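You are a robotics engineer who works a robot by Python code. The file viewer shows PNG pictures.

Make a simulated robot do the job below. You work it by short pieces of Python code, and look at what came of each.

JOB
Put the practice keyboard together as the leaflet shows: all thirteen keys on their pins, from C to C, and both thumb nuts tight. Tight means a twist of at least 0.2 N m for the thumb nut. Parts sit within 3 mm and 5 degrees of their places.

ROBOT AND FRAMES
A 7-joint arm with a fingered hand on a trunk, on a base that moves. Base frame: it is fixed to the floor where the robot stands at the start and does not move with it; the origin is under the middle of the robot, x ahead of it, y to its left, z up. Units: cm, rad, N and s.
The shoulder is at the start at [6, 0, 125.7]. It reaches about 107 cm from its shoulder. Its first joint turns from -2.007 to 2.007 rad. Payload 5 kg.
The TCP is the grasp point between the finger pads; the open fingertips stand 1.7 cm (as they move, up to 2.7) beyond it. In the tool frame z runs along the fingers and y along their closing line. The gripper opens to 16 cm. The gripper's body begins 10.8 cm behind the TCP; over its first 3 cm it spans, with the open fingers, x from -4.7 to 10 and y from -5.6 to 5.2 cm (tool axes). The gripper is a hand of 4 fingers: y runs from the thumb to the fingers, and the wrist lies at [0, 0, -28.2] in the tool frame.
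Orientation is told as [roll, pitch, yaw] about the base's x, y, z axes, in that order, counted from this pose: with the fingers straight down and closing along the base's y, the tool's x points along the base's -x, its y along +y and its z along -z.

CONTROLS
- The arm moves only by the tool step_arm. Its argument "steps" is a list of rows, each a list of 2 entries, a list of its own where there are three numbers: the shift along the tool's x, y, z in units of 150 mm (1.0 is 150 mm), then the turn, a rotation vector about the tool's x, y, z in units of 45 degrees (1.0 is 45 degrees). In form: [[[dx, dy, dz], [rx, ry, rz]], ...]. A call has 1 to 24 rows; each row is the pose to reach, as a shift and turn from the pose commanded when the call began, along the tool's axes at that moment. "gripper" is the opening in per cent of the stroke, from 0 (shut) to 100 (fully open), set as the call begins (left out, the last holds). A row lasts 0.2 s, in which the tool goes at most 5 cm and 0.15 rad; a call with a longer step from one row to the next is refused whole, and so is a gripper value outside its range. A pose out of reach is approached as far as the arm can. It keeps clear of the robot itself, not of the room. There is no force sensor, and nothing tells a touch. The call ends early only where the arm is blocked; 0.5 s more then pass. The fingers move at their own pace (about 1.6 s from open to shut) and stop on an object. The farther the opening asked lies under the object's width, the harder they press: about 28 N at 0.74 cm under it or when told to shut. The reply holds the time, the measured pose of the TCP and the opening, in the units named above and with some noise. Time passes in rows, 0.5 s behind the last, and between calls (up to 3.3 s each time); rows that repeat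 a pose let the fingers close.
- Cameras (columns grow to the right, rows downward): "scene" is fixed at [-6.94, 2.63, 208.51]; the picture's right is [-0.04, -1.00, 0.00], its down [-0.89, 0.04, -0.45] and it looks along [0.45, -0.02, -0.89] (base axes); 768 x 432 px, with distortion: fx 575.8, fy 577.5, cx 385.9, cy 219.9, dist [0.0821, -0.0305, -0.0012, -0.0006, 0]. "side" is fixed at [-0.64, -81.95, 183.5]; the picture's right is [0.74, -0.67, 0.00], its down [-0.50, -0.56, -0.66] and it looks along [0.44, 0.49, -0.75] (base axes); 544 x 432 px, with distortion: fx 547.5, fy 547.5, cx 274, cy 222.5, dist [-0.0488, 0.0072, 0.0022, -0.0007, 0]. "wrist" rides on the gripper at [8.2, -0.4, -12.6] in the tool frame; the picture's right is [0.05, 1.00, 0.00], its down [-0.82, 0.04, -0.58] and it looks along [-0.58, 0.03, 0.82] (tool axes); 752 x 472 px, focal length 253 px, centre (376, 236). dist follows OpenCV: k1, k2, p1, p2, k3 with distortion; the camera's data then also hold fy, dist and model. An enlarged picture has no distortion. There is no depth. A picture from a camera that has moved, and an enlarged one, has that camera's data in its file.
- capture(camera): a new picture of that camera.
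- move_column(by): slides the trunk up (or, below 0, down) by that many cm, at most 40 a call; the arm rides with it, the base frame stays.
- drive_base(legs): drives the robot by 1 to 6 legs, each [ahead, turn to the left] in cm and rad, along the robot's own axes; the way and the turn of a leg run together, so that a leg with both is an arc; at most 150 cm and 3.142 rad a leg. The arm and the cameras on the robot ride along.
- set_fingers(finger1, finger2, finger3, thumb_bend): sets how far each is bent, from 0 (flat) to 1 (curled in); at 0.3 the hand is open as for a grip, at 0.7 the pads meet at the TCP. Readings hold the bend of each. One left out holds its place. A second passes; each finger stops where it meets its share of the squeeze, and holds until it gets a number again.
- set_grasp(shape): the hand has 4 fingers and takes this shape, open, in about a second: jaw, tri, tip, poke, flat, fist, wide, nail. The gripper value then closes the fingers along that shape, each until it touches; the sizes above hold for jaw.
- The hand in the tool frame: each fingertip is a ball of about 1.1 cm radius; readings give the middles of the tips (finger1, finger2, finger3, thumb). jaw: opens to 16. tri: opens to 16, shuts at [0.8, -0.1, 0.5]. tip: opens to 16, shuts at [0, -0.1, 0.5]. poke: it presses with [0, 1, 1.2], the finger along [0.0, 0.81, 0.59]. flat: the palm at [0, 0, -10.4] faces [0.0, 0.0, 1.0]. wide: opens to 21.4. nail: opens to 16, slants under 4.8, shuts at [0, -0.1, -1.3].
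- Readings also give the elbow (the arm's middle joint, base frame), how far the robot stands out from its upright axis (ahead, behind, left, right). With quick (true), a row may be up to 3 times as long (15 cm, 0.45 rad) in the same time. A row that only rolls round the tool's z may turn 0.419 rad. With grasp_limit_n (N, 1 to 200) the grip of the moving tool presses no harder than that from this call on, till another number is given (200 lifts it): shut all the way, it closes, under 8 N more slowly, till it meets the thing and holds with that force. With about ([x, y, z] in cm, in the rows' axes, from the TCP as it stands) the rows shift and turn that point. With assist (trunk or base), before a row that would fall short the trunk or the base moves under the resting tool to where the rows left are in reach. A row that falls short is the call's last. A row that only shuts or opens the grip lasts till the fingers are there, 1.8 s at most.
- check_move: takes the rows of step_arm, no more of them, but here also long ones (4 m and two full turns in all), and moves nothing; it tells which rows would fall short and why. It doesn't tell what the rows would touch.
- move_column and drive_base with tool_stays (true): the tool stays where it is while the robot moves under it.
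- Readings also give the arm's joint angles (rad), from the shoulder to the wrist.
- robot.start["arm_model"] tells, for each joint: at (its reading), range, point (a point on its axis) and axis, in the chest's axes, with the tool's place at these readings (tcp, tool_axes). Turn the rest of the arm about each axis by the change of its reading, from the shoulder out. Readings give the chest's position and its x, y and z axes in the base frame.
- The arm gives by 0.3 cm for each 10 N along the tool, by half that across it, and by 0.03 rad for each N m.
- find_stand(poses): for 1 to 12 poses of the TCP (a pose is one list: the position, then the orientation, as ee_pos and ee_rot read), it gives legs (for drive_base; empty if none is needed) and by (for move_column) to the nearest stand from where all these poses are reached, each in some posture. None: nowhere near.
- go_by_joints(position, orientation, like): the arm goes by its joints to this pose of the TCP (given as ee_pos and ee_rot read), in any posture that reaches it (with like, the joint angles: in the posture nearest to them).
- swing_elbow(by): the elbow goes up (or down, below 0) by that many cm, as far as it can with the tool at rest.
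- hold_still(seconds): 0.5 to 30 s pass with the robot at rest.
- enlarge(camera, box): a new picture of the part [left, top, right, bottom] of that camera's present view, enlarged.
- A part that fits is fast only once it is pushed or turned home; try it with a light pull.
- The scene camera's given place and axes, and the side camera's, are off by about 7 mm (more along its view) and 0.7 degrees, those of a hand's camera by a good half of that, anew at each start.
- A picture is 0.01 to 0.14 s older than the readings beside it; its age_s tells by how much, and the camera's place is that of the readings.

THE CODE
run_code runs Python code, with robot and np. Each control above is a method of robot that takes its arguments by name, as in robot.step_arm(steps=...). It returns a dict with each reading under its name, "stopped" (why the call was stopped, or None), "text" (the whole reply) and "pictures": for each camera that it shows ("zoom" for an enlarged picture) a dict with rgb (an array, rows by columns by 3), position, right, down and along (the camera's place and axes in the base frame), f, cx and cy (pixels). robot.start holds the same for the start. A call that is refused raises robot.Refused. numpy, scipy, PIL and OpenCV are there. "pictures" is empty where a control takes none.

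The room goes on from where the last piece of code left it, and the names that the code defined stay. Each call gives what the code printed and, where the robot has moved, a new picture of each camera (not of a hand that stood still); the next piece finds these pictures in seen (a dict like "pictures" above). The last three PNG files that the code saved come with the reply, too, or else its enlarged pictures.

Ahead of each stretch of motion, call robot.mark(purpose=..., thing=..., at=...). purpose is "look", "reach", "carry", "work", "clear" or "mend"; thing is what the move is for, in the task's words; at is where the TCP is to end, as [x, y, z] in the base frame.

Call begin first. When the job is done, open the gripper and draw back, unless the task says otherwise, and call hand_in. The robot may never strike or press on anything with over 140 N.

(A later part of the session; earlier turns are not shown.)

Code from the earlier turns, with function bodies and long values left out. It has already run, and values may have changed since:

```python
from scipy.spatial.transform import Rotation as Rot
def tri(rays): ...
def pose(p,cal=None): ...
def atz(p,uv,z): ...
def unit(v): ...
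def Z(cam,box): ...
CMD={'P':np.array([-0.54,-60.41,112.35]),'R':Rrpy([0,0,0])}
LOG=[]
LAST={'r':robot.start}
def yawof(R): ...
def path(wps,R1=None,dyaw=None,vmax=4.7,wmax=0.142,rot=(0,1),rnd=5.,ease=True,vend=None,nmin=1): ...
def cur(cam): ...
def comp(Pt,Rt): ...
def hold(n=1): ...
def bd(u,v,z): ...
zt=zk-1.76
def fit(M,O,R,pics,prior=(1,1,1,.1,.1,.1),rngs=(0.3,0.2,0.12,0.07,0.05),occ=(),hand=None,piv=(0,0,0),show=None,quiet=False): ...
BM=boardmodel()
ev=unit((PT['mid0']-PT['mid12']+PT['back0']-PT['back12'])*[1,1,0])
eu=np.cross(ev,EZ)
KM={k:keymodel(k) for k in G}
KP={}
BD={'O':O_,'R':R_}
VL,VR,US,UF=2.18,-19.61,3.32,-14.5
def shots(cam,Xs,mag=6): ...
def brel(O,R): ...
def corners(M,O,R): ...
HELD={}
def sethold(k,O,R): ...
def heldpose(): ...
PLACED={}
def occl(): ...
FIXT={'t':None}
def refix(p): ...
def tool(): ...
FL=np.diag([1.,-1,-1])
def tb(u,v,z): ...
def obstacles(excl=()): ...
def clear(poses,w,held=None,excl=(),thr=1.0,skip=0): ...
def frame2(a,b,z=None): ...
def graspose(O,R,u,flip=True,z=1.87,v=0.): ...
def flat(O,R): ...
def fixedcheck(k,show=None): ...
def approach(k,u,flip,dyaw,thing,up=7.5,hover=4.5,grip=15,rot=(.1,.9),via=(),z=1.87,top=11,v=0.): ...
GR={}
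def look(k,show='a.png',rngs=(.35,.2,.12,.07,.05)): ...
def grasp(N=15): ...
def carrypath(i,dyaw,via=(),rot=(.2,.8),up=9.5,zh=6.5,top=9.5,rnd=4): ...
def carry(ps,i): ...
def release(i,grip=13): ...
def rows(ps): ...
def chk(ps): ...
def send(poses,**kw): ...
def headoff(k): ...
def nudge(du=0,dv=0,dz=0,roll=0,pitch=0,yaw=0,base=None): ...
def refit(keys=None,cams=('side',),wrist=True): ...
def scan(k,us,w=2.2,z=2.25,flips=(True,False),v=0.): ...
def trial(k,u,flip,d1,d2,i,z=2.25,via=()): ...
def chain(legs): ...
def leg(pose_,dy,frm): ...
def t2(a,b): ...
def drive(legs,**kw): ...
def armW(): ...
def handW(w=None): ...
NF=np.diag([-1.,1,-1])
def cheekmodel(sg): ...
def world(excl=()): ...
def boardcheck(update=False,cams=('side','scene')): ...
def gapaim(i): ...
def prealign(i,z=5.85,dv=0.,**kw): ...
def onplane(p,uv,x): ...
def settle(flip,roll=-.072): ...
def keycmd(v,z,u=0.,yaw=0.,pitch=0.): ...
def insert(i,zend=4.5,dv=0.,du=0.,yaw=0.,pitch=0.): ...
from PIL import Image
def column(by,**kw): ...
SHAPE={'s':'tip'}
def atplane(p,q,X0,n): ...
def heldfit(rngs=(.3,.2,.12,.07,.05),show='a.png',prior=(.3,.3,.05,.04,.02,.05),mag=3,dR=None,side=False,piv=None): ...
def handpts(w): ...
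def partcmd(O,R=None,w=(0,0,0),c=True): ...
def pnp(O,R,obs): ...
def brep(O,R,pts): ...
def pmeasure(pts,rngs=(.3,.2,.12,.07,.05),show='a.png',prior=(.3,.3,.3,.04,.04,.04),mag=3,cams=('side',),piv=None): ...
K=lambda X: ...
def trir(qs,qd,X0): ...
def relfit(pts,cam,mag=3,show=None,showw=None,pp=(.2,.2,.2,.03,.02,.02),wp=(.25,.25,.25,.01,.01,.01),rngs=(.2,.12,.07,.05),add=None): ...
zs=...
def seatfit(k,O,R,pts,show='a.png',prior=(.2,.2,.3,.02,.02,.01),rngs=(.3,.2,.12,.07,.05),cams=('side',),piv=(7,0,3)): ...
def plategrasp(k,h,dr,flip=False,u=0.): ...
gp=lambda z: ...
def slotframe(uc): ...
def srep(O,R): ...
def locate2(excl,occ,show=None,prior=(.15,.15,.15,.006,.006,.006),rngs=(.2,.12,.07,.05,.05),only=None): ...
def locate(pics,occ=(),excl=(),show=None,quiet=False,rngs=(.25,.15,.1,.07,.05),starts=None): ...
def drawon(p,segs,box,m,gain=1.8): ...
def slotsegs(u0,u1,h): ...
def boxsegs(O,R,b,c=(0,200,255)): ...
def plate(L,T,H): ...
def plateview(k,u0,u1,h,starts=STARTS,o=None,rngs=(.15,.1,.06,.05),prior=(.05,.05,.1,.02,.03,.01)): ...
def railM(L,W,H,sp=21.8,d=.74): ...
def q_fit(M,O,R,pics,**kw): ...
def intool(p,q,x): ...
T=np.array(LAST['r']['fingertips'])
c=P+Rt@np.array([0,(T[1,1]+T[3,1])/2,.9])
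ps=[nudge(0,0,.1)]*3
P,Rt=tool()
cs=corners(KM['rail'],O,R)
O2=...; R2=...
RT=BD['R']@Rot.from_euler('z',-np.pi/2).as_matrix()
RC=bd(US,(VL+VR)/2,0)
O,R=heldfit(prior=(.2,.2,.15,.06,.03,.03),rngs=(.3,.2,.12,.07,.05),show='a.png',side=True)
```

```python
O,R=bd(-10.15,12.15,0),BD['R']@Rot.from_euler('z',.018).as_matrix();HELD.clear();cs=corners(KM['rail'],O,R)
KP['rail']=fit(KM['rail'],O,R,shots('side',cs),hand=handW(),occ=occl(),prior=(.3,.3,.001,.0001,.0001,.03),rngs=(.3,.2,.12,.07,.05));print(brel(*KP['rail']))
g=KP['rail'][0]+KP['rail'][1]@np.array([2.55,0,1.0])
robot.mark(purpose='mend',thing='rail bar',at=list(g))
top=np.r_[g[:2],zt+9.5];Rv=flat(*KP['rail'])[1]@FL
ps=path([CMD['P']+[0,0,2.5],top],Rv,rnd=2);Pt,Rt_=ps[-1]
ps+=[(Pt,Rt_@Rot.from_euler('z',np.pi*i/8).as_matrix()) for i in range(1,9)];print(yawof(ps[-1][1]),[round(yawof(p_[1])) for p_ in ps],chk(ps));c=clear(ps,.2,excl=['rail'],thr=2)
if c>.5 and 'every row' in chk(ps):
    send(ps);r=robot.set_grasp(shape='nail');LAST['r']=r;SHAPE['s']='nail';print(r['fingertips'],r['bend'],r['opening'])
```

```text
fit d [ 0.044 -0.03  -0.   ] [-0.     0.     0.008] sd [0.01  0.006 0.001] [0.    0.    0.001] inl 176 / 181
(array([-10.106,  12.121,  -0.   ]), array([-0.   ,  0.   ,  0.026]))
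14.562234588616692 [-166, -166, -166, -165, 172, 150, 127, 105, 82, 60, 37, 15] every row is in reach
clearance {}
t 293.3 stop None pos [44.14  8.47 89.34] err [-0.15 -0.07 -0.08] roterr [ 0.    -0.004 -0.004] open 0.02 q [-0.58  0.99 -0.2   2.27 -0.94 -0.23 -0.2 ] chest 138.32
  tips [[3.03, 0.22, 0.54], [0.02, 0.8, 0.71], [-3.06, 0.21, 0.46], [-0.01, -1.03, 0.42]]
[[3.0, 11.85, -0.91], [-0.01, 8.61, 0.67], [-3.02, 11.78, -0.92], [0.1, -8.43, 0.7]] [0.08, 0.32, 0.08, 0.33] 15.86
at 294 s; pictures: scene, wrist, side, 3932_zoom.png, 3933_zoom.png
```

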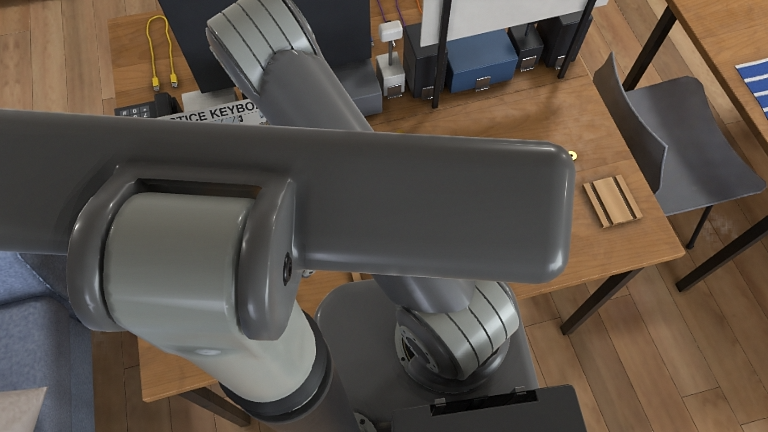

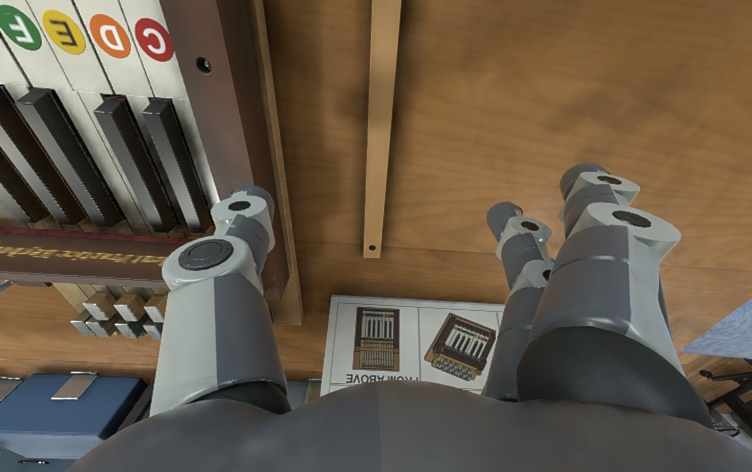

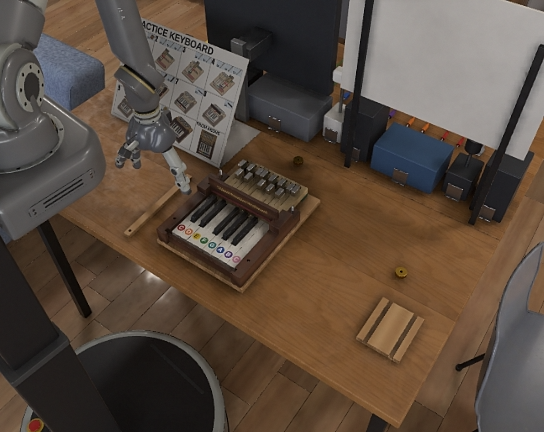

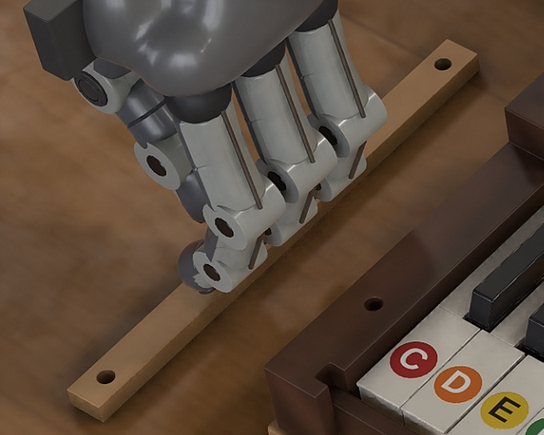

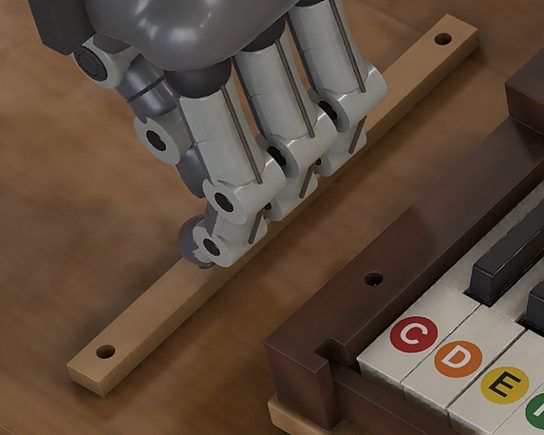

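```python
P=CMD['P'];ps=[(P-[0,0,dz],CMD['R']) for dz in(.1,.3,.7,1.3,2.1,3.1,4.1,4.8,5.0)]
send(ps,gripper=18);print(LAST['r']['bend']);FIXT['t']=None
P,Rt=tool();ZH=Z('wrist',[230,130,530,318]);Image.fromarray(ZH['rgb']).save('b.png')
ss=shots('side',[P+Rt@np.array([x,y,z]) for x in(-5,5) for y in(-7,9) for z in(3,-7)])[0];im=Image.fromarray(ss['rgb']);im.resize((im.size[0]*2,im.size[1]*2),Image.BICUBIC).save('a.png')
Z2=Z('wrist',[315,175,440,253]);Image.fromarray(np.clip(Z2['rgb']*1.5,0,255).astype(np.uint8)).save('c.png')
```

```text
t 296.5 stop None pos [44.21  8.52 84.19] err [-0.08 -0.03 -0.23] roterr [-0.001 -0.003 -0.002] open 4.2 q [-0.65  1.15 -0.25  2.18 -0.83 -0.33 -0.21] chest 138.32
  tips [[2.97, 12.49, -1.54], [0.0, 2.44, -1.1], [-2.99, 12.52, -1.46], [-0.06, -3.39, -1.31]]
[0.02, 0.68, 0.02, 0.93]
at 297 s; pictures: scene, wrist, side, b.png, a.png, c.png
```

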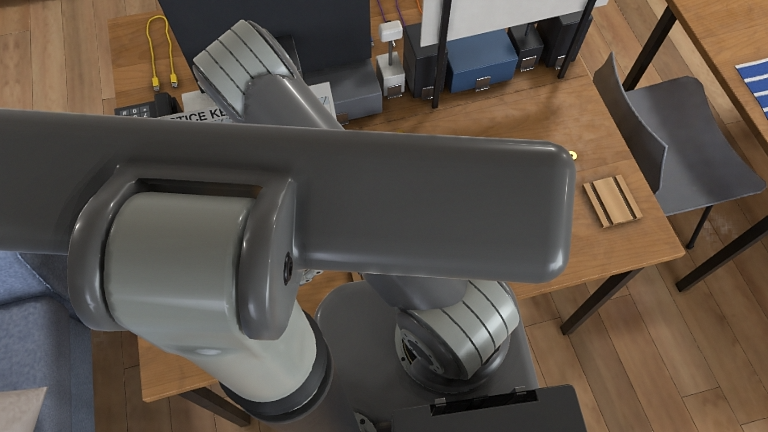

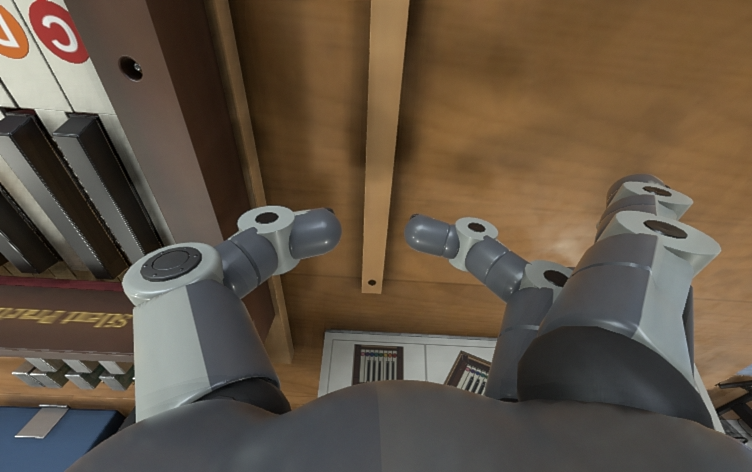

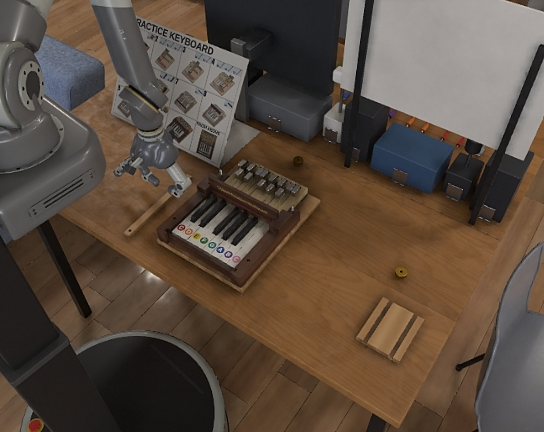

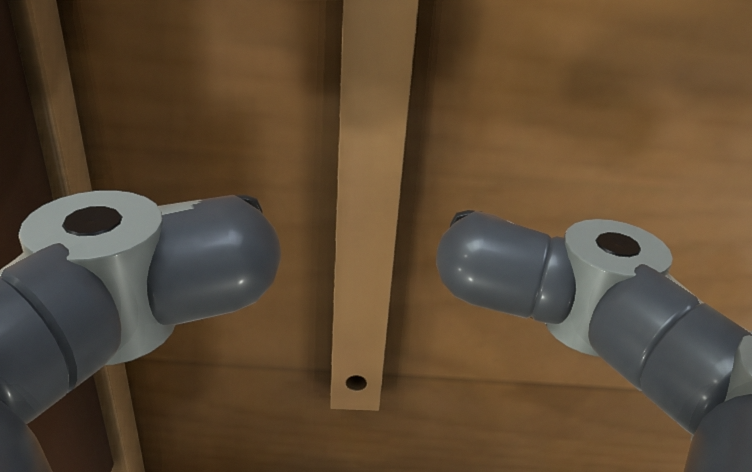

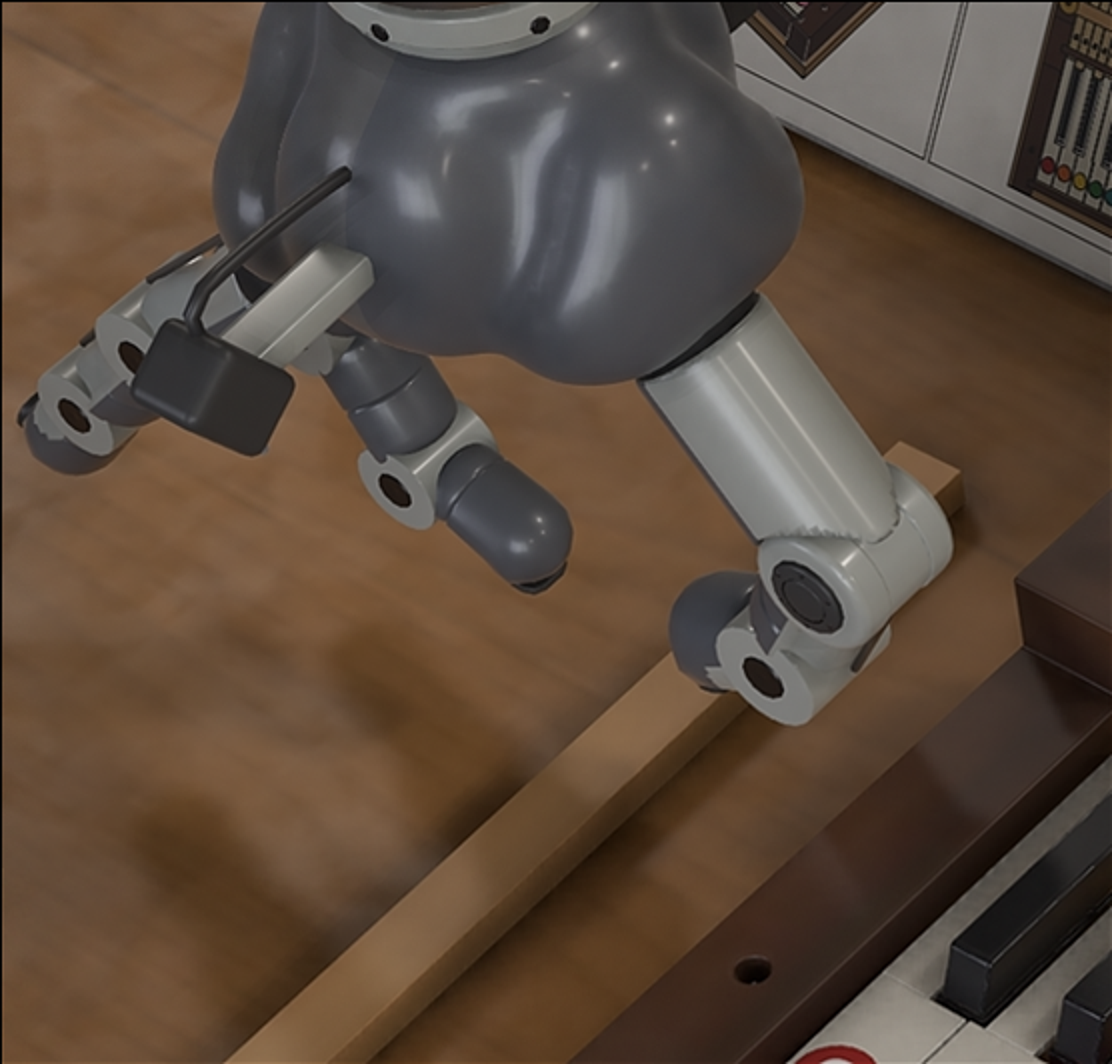

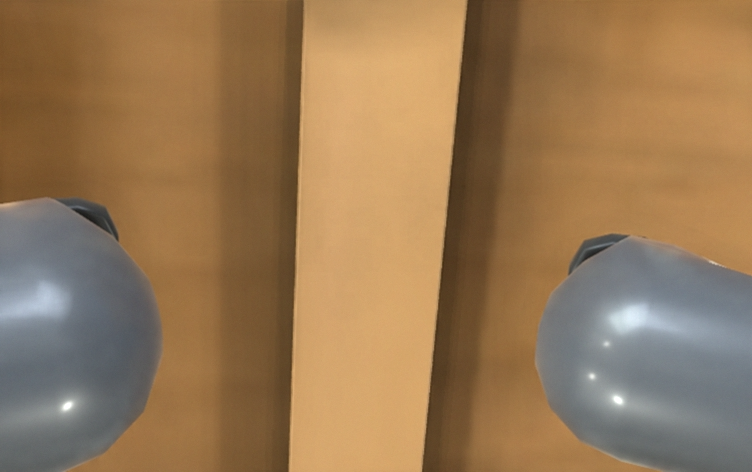

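```python
P,Rt=tool();zh=Z('wrist',[230,130,530,318]);pw=cur('wrist')
def tri2(p1,q1,p2,q2):
    X,e=tri([(np.array(p['position']),unit(atz(p,q,70.)-np.array(p['position']))) for p,q in((p1,q1),(p2,q2))]);return (Rt.T@(X-P)).round(2),np.round(e,2)
print('finger hub',tri2(zh,(618,244),ss,(395/2,489/2)))
print('thumb hub',tri2(zh,(92,221),ss,(763/2,676/2)))
print('thumb hub2',tri2(pw,(171,262),ss,(806/2,597/2)))
print('finger hub2',intool(pw,(559,277),1.15),intool(zh,(618,244),1.15),'thumb',intool(zh,(92,221),1.3),intool(pw,(171,262),1.45))
print('finger nail',tri2(zh,(459,217),ss,(545/2,585/2)))
print(BD['R'].T@(P-BD['O']))
O,R=fit(KM['rail'],*KP['rail'],shots('wrist',corners(KM['rail'],*KP['rail']),3),prior=(.3,.3,.01,.002,.002,.002),rngs=(.25,.12,.07,.05));print(brel(O,R),Rt.T@(O-P));RWr=(O,R)
```

```text
finger hub (array([ 1.24,  4.97, -1.89]), array([0.14, 0.14]))
thumb hub (array([ 1.38, -5.34, -2.17]), array([0.13, 0.13]))
thumb hub2 (array([ 1.66, -7.33, -5.78]), array([0.17, 0.17]))
finger hub2 [ 1.15  7.06 -5.43] [ 1.15  4.89 -2.  ] thumb [ 1.3  -5.38 -2.31] [ 1.45 -7.5  -5.8 ]
finger nail (array([0.29, 2.13, 0.31]), array([0.2, 0.2]))
[-7.64  12.179  4.274]
fit d [0.059 0.003 0.004] [-0.002 -0.001  0.   ] sd [0.026 0.003 0.01 ] [0.002 0.002 0.001] inl 185 / 220
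(array([-10.046,  12.125,   0.004]), array([-0.002, -0.001,  0.026])) [2.42  0.009 4.263]
at 297 s; pictures: 3953_zoom.png, 3956_zoom.png, 3957_zoom.png
```

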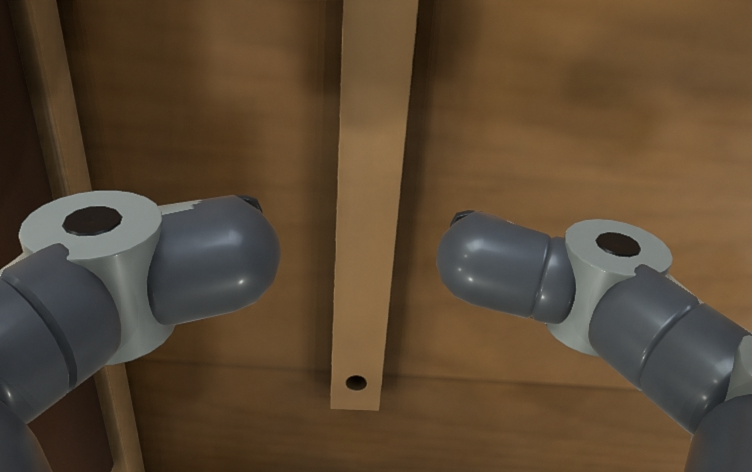

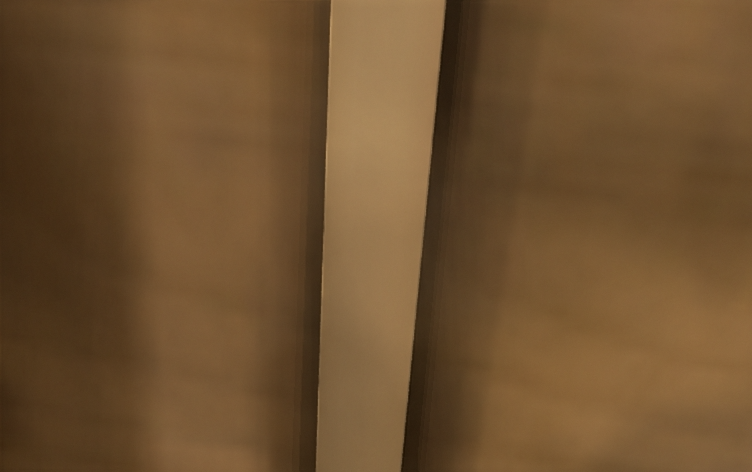

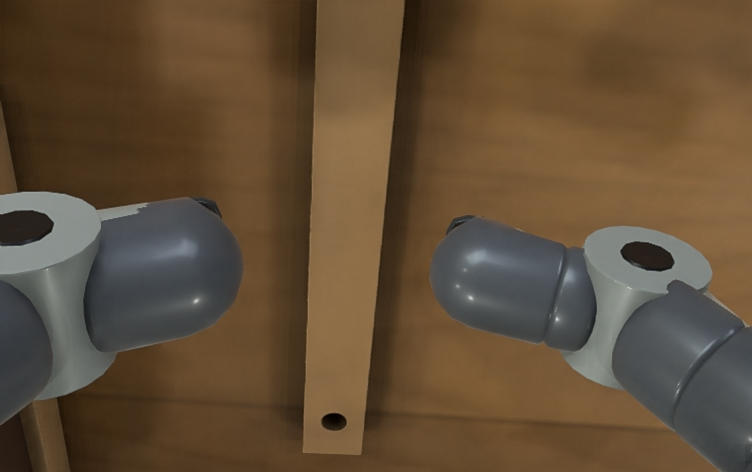

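```python
O,R=flat(*RWr);Rg=R@NF;g=O+R@np.array([0,.62,.18]);Pc,Rc=comp(g,Rg)
robot.mark(purpose='reach',thing='rail bar',at=list(g))
ps=path([Pc+[0,0,2.0],Pc],Rc,rnd=1.5);print(len(ps),chk(ps));send(ps)
send(hold(1),gripper=0,grasp_limit_n=6);print(LAST['r']['bend'])
FIXT['t']=None;P,Rt=tool();print(BD['R'].T@(P-BD['O']))
Image.fromarray(Z('wrist',[290,150,470,263])['rgb']).save('b.png')
ss=shots('side',[P+Rt@np.array([x,y,z]) for x in(-5,5) for y in(-7,12) for z in(1,-7)])[0];im=Image.fromarray(ss['rgb']);im.resize((im.size[0]*2,im.size[1]*2),Image.BICUBIC).save('a.png')
```

```text
3 every row is in reach
t 297.8 stop None pos [41.78  8.61 80.01] err [-0.02  0.06 -0.3 ] roterr [-0.001  0.004 -0.004] open 2.94 q [-0.74  1.28 -0.28  2.15 -0.7  -0.43 -0.18] chest 138.24
  tips [[3.07, 12.28, -1.39], [-0.01, 2.46, -1.17], [-3.01, 12.25, -1.27], [-0.05, -2.69, -1.41]]
t 299.3 stop None pos [41.59  8.82 80.2 ] err [-0.22  0.28 -0.11] roterr [ 0.011  0.005 -0.001] open 1.28 q [-0.73  1.27 -0.28  2.15 -0.7  -0.45 -0.19] chest 138.25
  tips [[3.03, 11.3, -0.5], [-0.01, 1.59, -1.25], [-2.93, 11.24, -0.4], [-0.02, -2.12, -1.44]]
[0.11, 0.73, 0.1, 0.57]
[-10.127  13.072   0.291]
at 299 s; pictures: scene, wrist, side, b.png, a.png
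```

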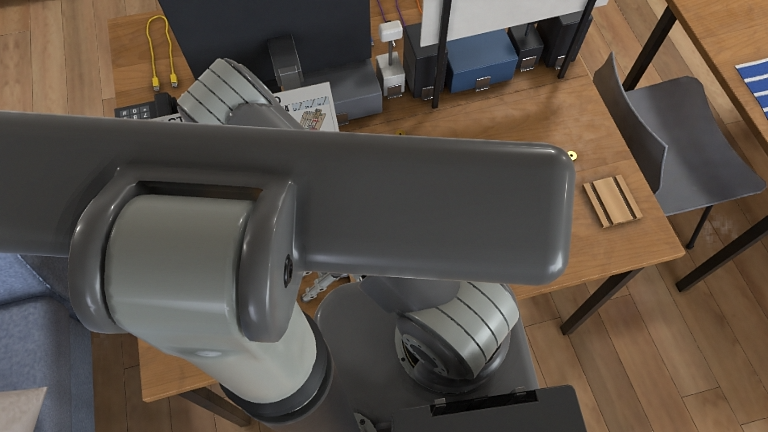

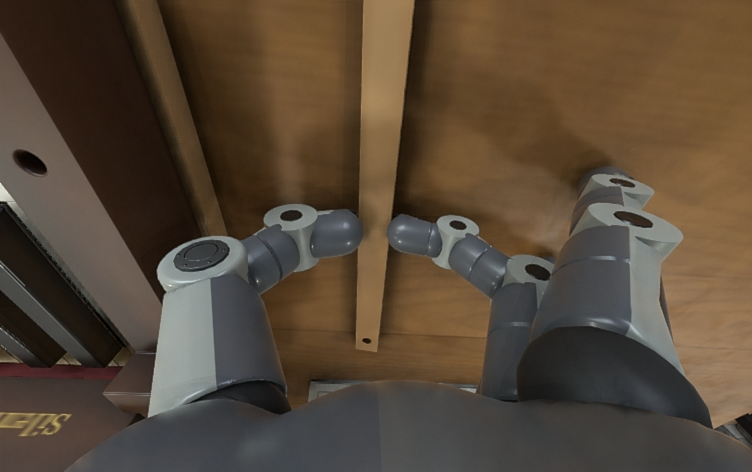

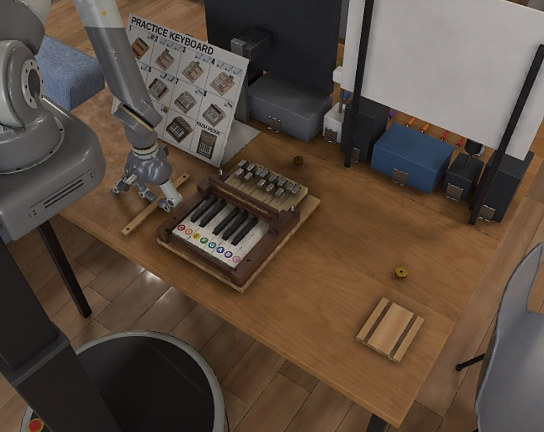

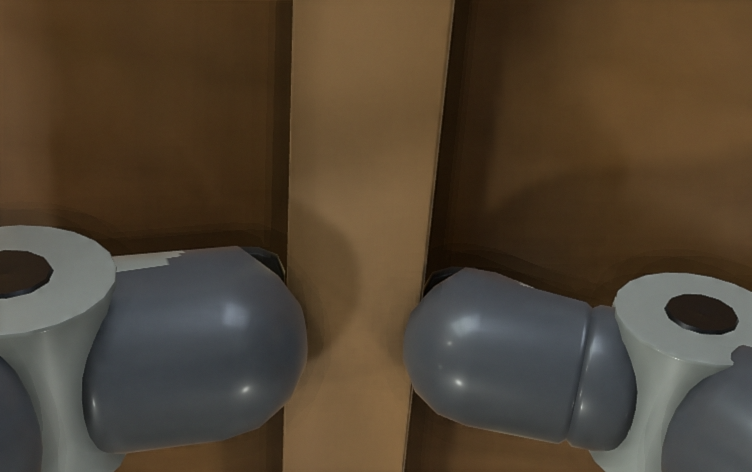

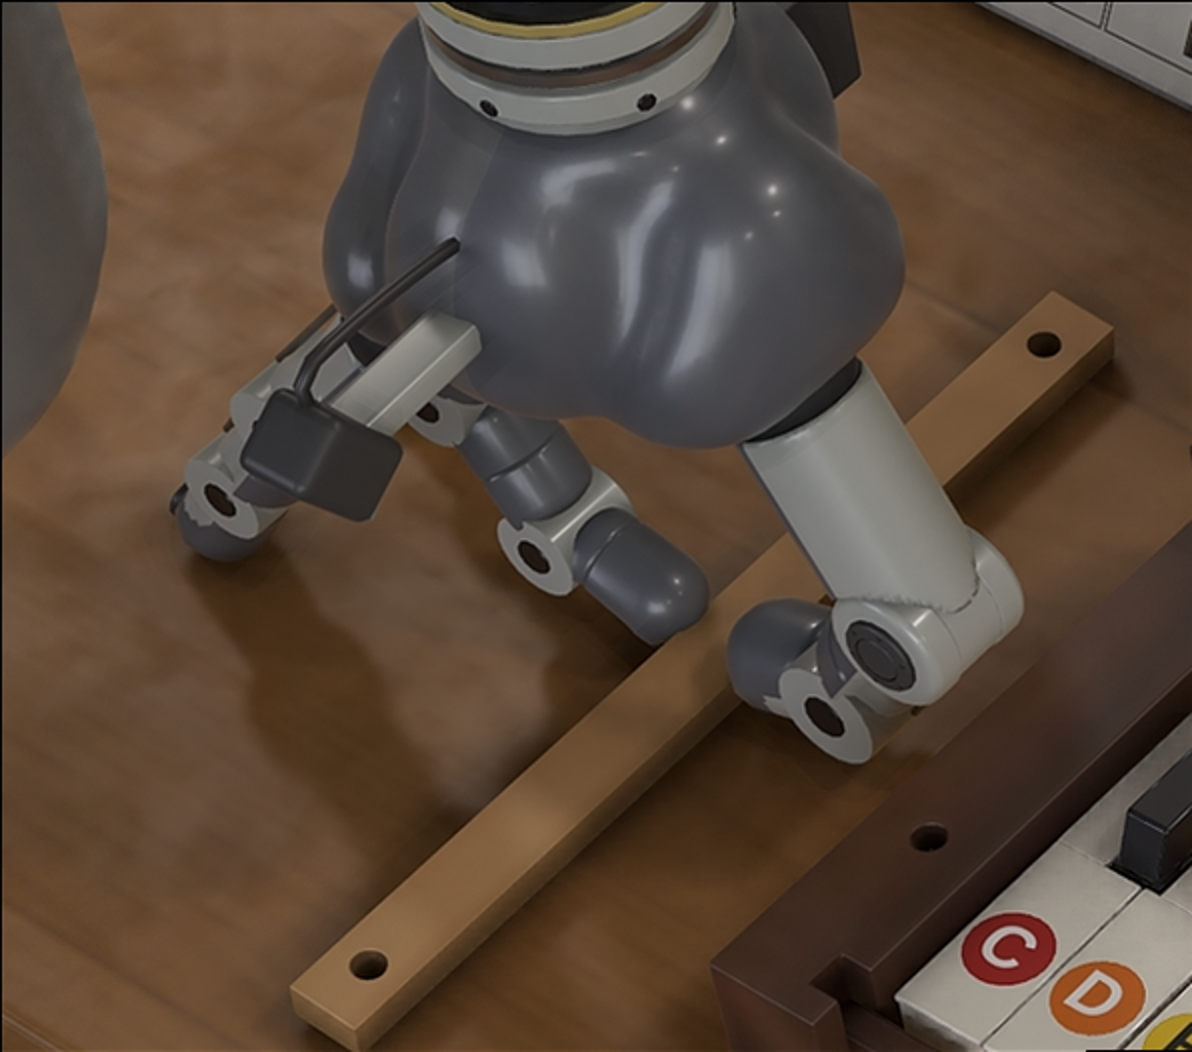

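```python
import inspect
P,R=tool();print(P,R)
O,Rr=KP['rail'];print(R.T@(O-P), R.T@Rr)
```

```text
[41.587  8.824 80.203] [[-0.967 -0.253 -0.008]
 [-0.253  0.967  0.012]
 [ 0.005  0.013 -1.   ]]
[ 0.004 -0.956  0.279] [[-1.    -0.002  0.005]
 [-0.001  1.     0.013]
 [-0.005  0.013 -1.   ]]
at 299 s; pictures: none, as the robot has not moved
```

```python
O,Rr=KP.pop('rail');GR['flip']=False
O=O+Rr[:,0]*0+R[:,1]*0.69
sethold('rail',O,Rr);print(HELD)
robot.mark(purpose='carry',thing='rail bar',at=list(map(float,bd(-14.8,-8.715,5.9))))
P0=CMD['P'].copy()
send([(P0+[0,0,0.8*i],CMD['R']) for i in (1,2,3)])
O,R_=heldfit(side=True,prior=(.3,1,.3,.05,.05,.05));brep(O,R_,[(0,0,0),(0,12,0),(0,-12,0)])
Image.fromarray(cur('wrist')['rgb']).save('b.png')
```

```text
{'k': 'rail', 'o': array([ 0.004, -0.266,  0.279]), 'R': array([[-1.   , -0.002,  0.005],
       [-0.001,  1.   ,  0.013],
       [-0.005,  0.013, -1.   ]])}
t 300.4 stop None pos [41.69  8.51 82.52] err [-0.12 -0.04 -0.2 ] roterr [-0.002  0.004 -0.004] open 0.95 q [-0.73  1.21 -0.28  2.2  -0.73 -0.41 -0.19] chest 138.23
  tips [[3.02, 10.33, 0.09], [0.06, 1.43, -1.15], [-3.04, 10.69, -0.12], [0.0, -2.03, -1.3]]
fit d [-0.072  0.074  0.025] [ 0.319 -0.012 -0.003] sd [0.011 0.003 0.008] [0.005 0.001 0.   ] inl 416 / 465
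 in tool [ 0.072 -0.09   0.324] [ 0.306  0.017 -0.003] [ 0.306 -0.017 -0.003]
 rot [ 0.306 -0.006  0.02 ] [[-10.174, 12.651, 2.282], [-10.421, 24.09, 5.898], [-9.927, 1.211, -1.335]]
at 300 s; pictures: scene, wrist, side, a.png, b.png
```

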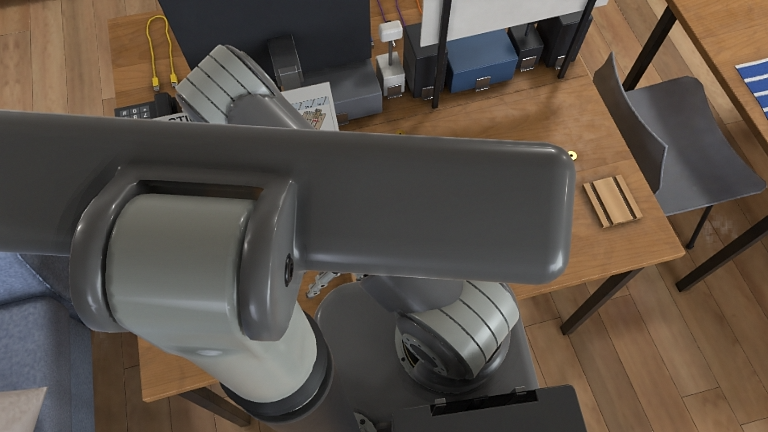

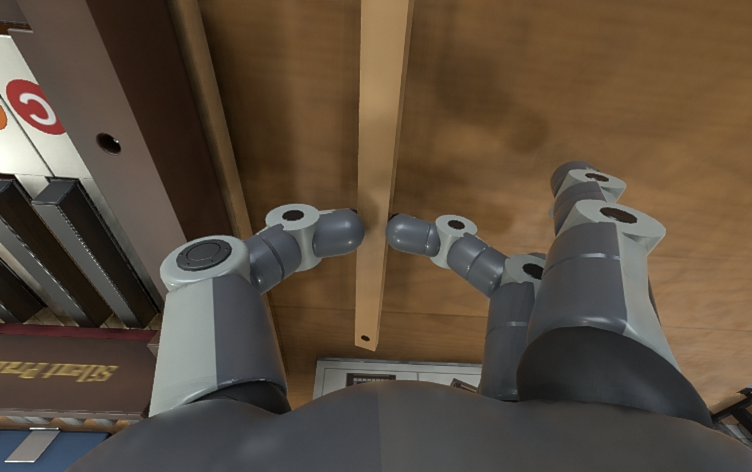

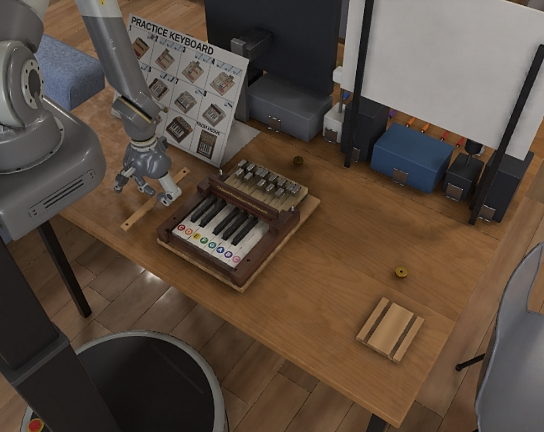

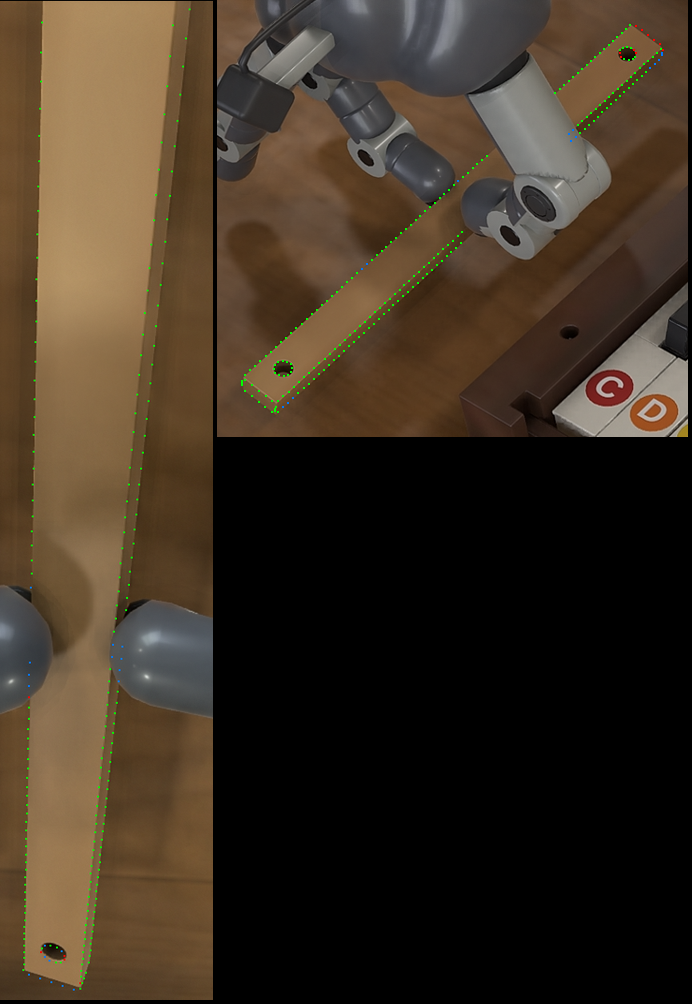

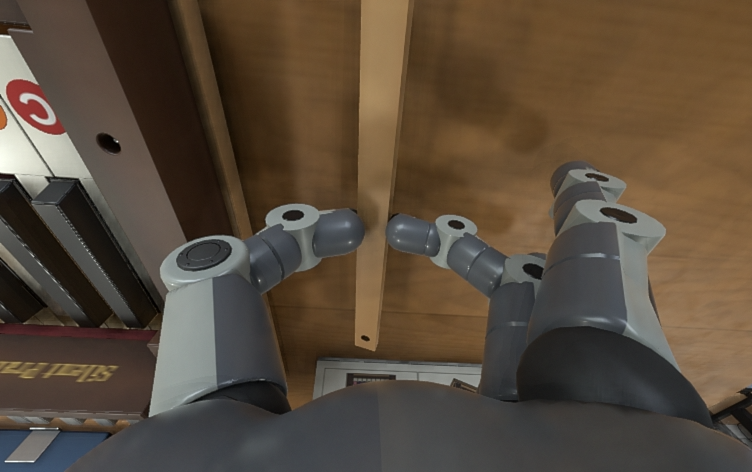

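```python
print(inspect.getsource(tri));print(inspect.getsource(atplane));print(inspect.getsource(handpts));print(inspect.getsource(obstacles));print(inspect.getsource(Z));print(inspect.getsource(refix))
P,R=tool()
zs=shots('side',[P+R@np.array([x,y,z]) for x in(-3,3) for y in(-7,7) for z in(-9,1)],6)[0]
zw=refix(shots('wrist',[P+R@np.array([x,y,z]) for x in(0,1.5) for y in(-7,7) for z in(-7,1)],3)[0])
Image.fromarray(zs['rgb']).save('a.png');Image.fromarray(zw['rgb']).save('b.png');print(zs['rgb'].shape,zw['rgb'].shape)
for k in PLACED: print(k,brel(*PLACED[k])[0].round(2))
print(BM['B']); print(KM['C#']['B'] if 'C#' in KM else KM.keys())
```

```text
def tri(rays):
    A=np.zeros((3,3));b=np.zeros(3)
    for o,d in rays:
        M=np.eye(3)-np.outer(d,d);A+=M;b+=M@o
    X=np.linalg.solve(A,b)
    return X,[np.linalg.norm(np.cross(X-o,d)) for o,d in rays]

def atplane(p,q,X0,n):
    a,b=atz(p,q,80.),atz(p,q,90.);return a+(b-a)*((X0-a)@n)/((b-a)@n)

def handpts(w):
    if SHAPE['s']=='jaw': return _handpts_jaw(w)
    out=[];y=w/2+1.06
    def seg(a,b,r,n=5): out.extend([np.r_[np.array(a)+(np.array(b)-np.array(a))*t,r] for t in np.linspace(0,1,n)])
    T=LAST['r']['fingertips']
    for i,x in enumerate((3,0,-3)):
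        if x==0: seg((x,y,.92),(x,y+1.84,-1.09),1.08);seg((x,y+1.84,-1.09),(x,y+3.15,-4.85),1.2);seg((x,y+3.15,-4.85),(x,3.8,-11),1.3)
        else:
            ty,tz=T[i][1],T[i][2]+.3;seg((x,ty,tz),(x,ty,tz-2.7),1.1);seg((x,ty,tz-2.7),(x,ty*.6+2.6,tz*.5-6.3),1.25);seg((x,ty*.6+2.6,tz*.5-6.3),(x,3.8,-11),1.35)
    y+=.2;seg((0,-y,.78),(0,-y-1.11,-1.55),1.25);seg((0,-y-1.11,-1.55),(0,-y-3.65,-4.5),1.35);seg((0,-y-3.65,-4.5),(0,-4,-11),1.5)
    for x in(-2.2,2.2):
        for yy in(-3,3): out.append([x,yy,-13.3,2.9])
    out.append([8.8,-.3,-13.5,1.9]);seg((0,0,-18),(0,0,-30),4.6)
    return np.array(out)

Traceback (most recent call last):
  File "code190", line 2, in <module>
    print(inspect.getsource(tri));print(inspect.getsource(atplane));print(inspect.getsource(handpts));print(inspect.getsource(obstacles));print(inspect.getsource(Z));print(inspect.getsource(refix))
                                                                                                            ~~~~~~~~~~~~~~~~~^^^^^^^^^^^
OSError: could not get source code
at 300 s; pictures: none, as the robot has not moved
```

```python
P,R=tool()
zs=shots('side',[P+R@np.array([x,y,z]) for x in(-3,3) for y in(-7,7) for z in(-9,1)],6)[0]
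zw=refix(shots('wrist',[P+R@np.array([x,y,z]) for x in(0,1.5) for y in(-7,7) for z in(-7,1)],3)[0])
Image.fromarray(zs['rgb']).save('a.png');Image.fromarray(zw['rgb']).save('b.png');print(zs['rgb'].shape,zw['rgb'].shape)
for k in PLACED: print(k,brel(*PLACED[k])[0].round(2))
print(BM.keys());print(np.array(BM['B']).round(2) if 'B' in BM else ''); print(KM.keys())
D=obstacles(());print({k:len(v) for k,v in D.items()})
```

```text
(462, 544, 3) (473, 1322, 3)
C1 [-0.04 -0.    3.01]
D [-0.01 -2.71  3.02]
E [ 0.   -5.48  3.03]
F [ 0.01 -6.82  3.01]
G [-0.01 -9.58  3.02]
A [ -0.01 -12.3    3.01]
B [ -0.03 -15.05   3.02]
C2 [ -0.09 -16.43   3.01]
k3 [ -0.09 -10.96   3.02]
k5 [-0.11 -8.3   3.06]
k4 [  0.   -13.74   3.03]
k2 [-0.07 -1.39  3.04]
k1 [ 0.08 -4.09  3.03]
cL [-14.44   2.22   1.78]
cR [-14.52 -19.64   1.78]
slip [-18.24  -8.63   1.8 ]
name [-1.9  -8.78  5.26]
dict_keys(['E', 'H', 'B', 'C'])
[[[-19.72  13.55]
  [-21.4    4.1 ]
  [  0.     1.78]]

 [[ -0.39   0.39]
  [-18.08   0.68]
  [  1.78   2.98]]

 [[ 10.3   12.9 ]
  [-18.08   0.68]
  [  1.78   2.98]]]
dict_keys(['C1', 'D', 'E', 'F', 'G', 'A', 'B', 'C2', 'k1', 'k2', 'k3', 'k4', 'k5', 'rail', 'slip', 'name', 'rack', 'nut', 'n1', 'n2', 'cR', 'cL'])
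{'leaflet': 5185, 'wb': 5470, 'mount': 1798, 'board': 9824, 'pins': 284, 'studs': 320, 'C1': 4825, 'D': 4770, 'E': 4817, 'F': 4798, 'G': 4833, 'A': 4823, 'B': 4832, 'C2': 5442, 'k3': 4713, 'k5': 4694, 'k4': 4724, 'k2': 4677, 'k1': 4654, 'cL': 7542, 'cR': 7542, 'slip': 2766, 'name': 4350, 'rack': 5192, 'n1': 754, 'n2': 754}
at 300 s; pictures: a.png, b.png
```

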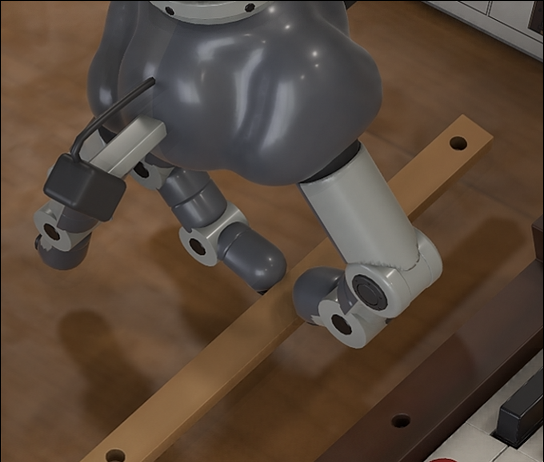

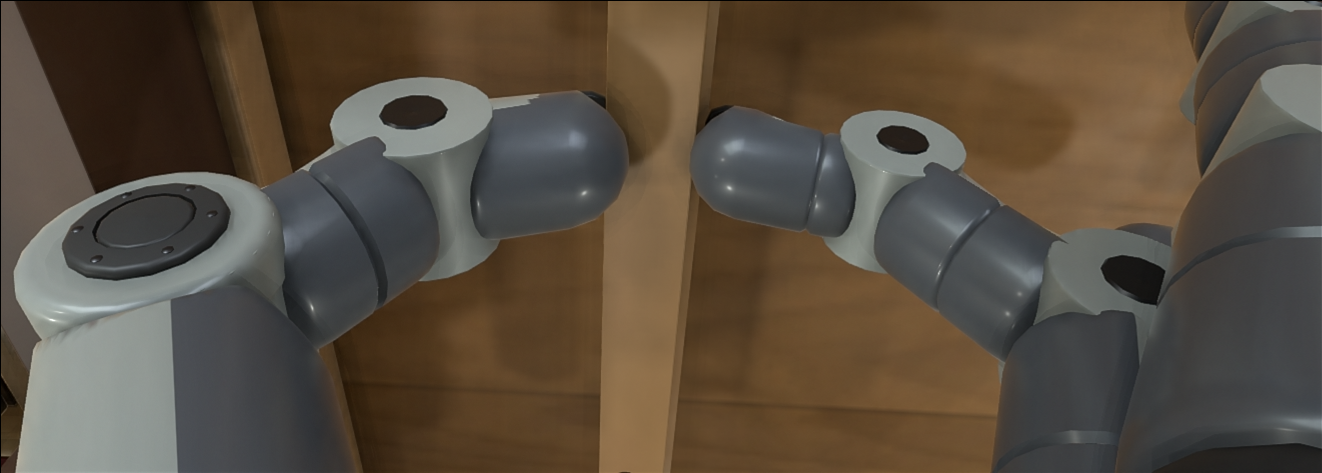

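```python
def ray_(p,q):
    o,Rc=pose(p);d=Rc@np.array([(q[0]-p['cx'])/p['f'],(q[1]-p['cy'])/p['f'],1.]);return o,d/np.linalg.norm(d)
for nm,a,b in [('th dist',(342,323),(414,112)),('th prox',(369,291),(143,221)),('f2 dist',(197,246),(903,140)),('f2 prox',(143,168),(1140,279))]:
    X,e=tri([ray_(zs,a),ray_(zw,b)]);print(nm,(R.T@(X-P)).round(2),np.round(e,2))
for nm,b,x in [('th d L',(331,122),1.1),('th d R',(494,114),1.1),('th p L',(14,275),1.4),('th p R',(282,215),1.4),('f2 d L',(840,135),1.0),('f2 d R',(966,152),1.0),('th ball',(628,152),0),('f2 ball',(691,162),0)]:
    X=atplane(zw,b,P+R[:,0]*x,R[:,0]);print(nm,(R.T@(X-P)).round(2))
for k in('k5','G','k3','F'):
    O_,R_=PLACED[k];o=brel(O_,R_)[0];print(k,[ (np.array(b)+o[:,None]).round(2).tolist() for b in KM[k]['B']])
o=brel(*PLACED['cL'])[0];print([ (np.array(b)+o[:,None]).round(2).tolist() for b in KM['cL']['B']])
print(HELD)
```

```text
th dist [ 1.25 -4.22 -1.99] [0.03 0.03]
th prox [ 1.55 -6.55 -5.44] [0.07 0.07]
f2 dist [ 1.2   3.81 -2.03] [0. 0.]
f2 prox [ 0.77  6.57 -4.76] [0.01 0.01]
th d L [ 1.1  -5.54 -2.13]
th d R [ 1.1  -3.   -1.64]
th p L [ 1.4  -7.62 -6.21]
th p R [ 1.4  -5.11 -4.92]
f2 d L [ 1.    2.87 -1.64]
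f2 d R [ 1.    4.93 -2.  ]
th ball [ 0.   -0.75 -0.94]
f2 ball [-0.    0.41 -1.18]
k5 [[[-12.11, -3.41], [-8.8, -7.8], [4.82, 5.97]], [[-12.41, 12.69], [-8.93, -7.67], [3.06, 4.82]], [[5.19, 7.52], [-8.86, -7.74], [4.82, 6.32]]]
G [[[-17.51, -12.51], [-10.99, -8.75], [3.02, 4.8]], [[-12.51, 12.79], [-10.21, -8.95], [3.02, 4.78]], [[8.32, 10.64], [-10.14, -9.02], [4.78, 6.28]]]
k3 [[[-12.09, -3.39], [-11.46, -10.46], [4.78, 5.93]], [[-12.39, 12.71], [-11.59, -10.33], [3.02, 4.78]], [[5.21, 7.54], [-11.52, -10.4], [4.78, 6.28]]]
F [[[-17.49, -12.49], [-8.63, -6.39], [3.01, 4.79]], [[-12.49, 12.81], [-7.45, -6.19], [3.01, 4.77]], [[8.34, 10.66], [-7.38, -6.26], [4.77, 6.27]]]
[[[-19.41, -4.44], [0.85, 3.59], [1.78, 5.54]], [[-4.44, 1.09], [0.85, 3.59], [1.78, 7.54]], [[1.09, 4.91], [0.85, 3.59], [1.78, 5.02]]]
{'k': 'rail', 'o': array([ 0.072, -0.09 ,  0.324]), 'R': array([[-1.   , -0.001,  0.017],
       [-0.006,  0.954, -0.301],
       [-0.016, -0.301, -0.953]])}
at 300 s; pictures: none, as the robot has not moved
```

```python
for c in LOG[-6:]: print(c[2]['time'],c[2]['opening'],c[2]['fingertips'])
_hp_old=handpts
def handpts(w):
    if SHAPE['s']!='nail': return _hp_old(w)
    out=[];d=(w-0.95)/2;dz=0.35*(w-0.95)
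    def seg(a,b,r,n=5): out.extend([np.r_[np.array(a)+(np.array(b)-np.array(a))*t,r] for t in np.linspace(0,1,n)])
    seg((0,1.46+d,-1.1+dz),(0,3.81+d*.8,-2.03+dz*.3),1.07);seg((0,3.81+d*.8,-2.03),(0,6.57+d*.3,-4.76),1.2);seg((0,6.57+d*.3,-4.76),(0,3.8,-11),1.3)
    seg((0,-2+d*-1,-1.1+dz),(0,-4.22-d*.8,-1.99+dz*.3),1.27);seg((0,-4.22-d*.8,-1.99),(0,-6.55-d*.3,-5.44),1.4);seg((0,-6.55-d*.3,-5.44),(0,-4,-11),1.5)
    out.append([0,.7+d,.05+dz,.25]);out.append([0,-1.2-d,.05+dz,.25])
    for x in(3,-3):
        for ty,tz in((9.5,.7),(12.4,-1.5)):
            seg((x,ty,tz),(x,ty,tz-2.7),1.1);seg((x,ty,tz-2.7),(x,ty*.6+2.6,tz*.5-6.3),1.25);seg((x,ty*.6+2.6,tz*.5-6.3),(x,3.8,-11),1.35)
    for x in(-2.2,2.2):
        for yy in(-3,3): out.append([x,yy,-13.3,2.9])
    out.append([8.8,-.3,-13.5,1.9]);seg((0,0,-18),(0,0,-30),4.6)
    return np.array(out)
RP=BD['R']@Rot.from_euler('z',np.pi/2).as_matrix()   # bar's x -> +v
Ot=bd(-14.8,-8.715,6.6);Pt,Rt=partcmd(Ot,RP@Rot.from_rotvec([0.08,0,0]).as_matrix())
P0=CMD['P'].copy()
ps=path([P0+[0,0,5.6],np.r_[(P0+(Pt-P0)*.75)[:2],P0[2]+5.6]+eu*-1.0,Pt],Rt,dyaw=90,rot=(0.13,0.9),vmax=2.2,wmax=0.11,rnd=3)
print(len(ps));clear(ps,0.95,held='rail',thr=1.5,skip=1);chk(ps)
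```

```text
290.3 0.11 [[2.97, 0.72, 0.75], [-0.03, 0.69, 0.6], [-3.02, 0.7, 0.75], [-0.03, -1.66, 0.36]]
293.3 0.02 [[3.03, 0.22, 0.54], [0.02, 0.8, 0.71], [-3.06, 0.21, 0.46], [-0.01, -1.03, 0.42]]
296.5 4.2 [[2.97, 12.49, -1.54], [0.0, 2.44, -1.1], [-2.99, 12.52, -1.46], [-0.06, -3.39, -1.31]]
297.8 2.94 [[3.07, 12.28, -1.39], [-0.01, 2.46, -1.17], [-3.01, 12.25, -1.27], [-0.05, -2.69, -1.41]]
299.3 1.28 [[3.03, 11.3, -0.5], [-0.01, 1.59, -1.25], [-2.93, 11.24, -0.4], [-0.02, -2.12, -1.44]]
300.4 0.95 [[3.02, 10.33, 0.09], [0.06, 1.43, -1.15], [-3.04, 10.69, -0.12], [0.0, -2.03, -1.3]]
19
clearance {('cL', 'hand'): (1.42, 14), ('cR', 'held'): (1.18, 19), ('cL', 'held'): (1.21, 19)}
at 300 s; pictures: scene, wrist, side
```

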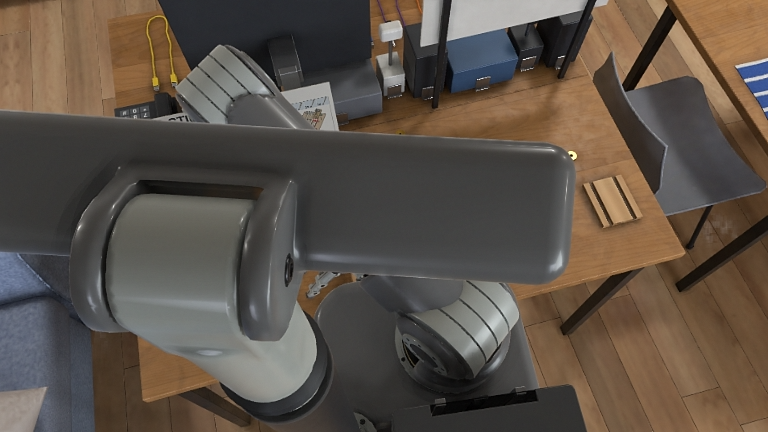

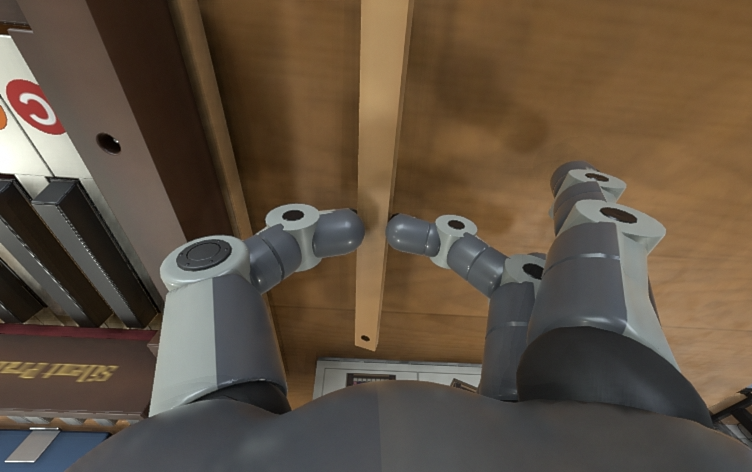

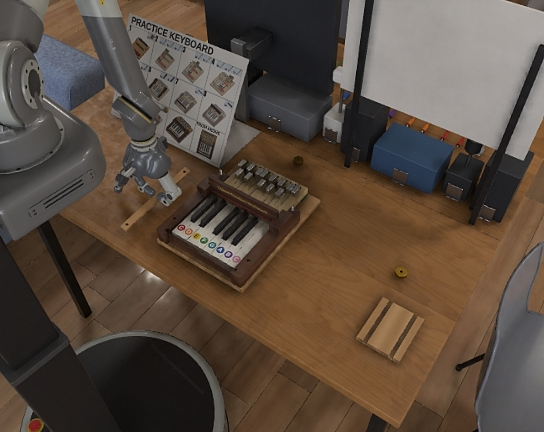

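```python
r=robot.check_move(steps=rows(ps));print(r['text'][:300])
send(ps)
O,R_=pmeasure([(0,0,0),(10.9,0,0),(-10.9,0,0)],prior=(.4,.4,.4,.1,.05,.05));print(HELD)
```

```text
every row is in reach
fingertips at the last pose, as now bent (base frame): [[32.6, -18.7, 84.5], [40.1, -13.8, 87.7], [30.8, -12.9, 84.5], [43.3, -13.0, 88.6]]
t 304.7 stop None pos [ 41.76 -13.24  87.11] err [-0.15  0.14  0.1 ] roterr [-0.004 -0.004 -0.001] open 0.95 q [-0.86  1.74 -0.78  2.47 -0.11 -1.59 -1.53] chest 138.4
  tips [[3.05, 9.85, 0.38], [0.06, 1.43, -1.15], [-3.04, 10.69, -0.12], [0.0, -2.03, -1.3]]
 cam start [-0.07  0.03 -0.09] total [0.015 0.066 0.106]  [0.002 0.003 0.002]  inl 417 / 956
 part fit d [-0.103  0.015 -0.049] [-0.004  0.004  0.002] sd [0.013 0.005 0.012] [0.006 0.001 0.001] inl 340 / 364
 rot [0.044 0.059 1.573] [[-14.82, -8.707, 6.75], [-14.853, 2.193, 6.646], [-14.787, -19.606, 6.855]]
 board side fit d [-0.017  0.038  0.   ] [0.    0.    0.002] sd [0.192 0.133 0.001] [0.    0.    0.003] inl 15 / 18
{'k': 'rail', 'o': array([ 0.175, -0.063,  0.368]), 'R': array([[-1.   ,  0.002,  0.013],
       [-0.002,  0.955, -0.297],
       [-0.013, -0.297, -0.955]])}
at 305 s; pictures: scene, wrist, side, a.png
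```

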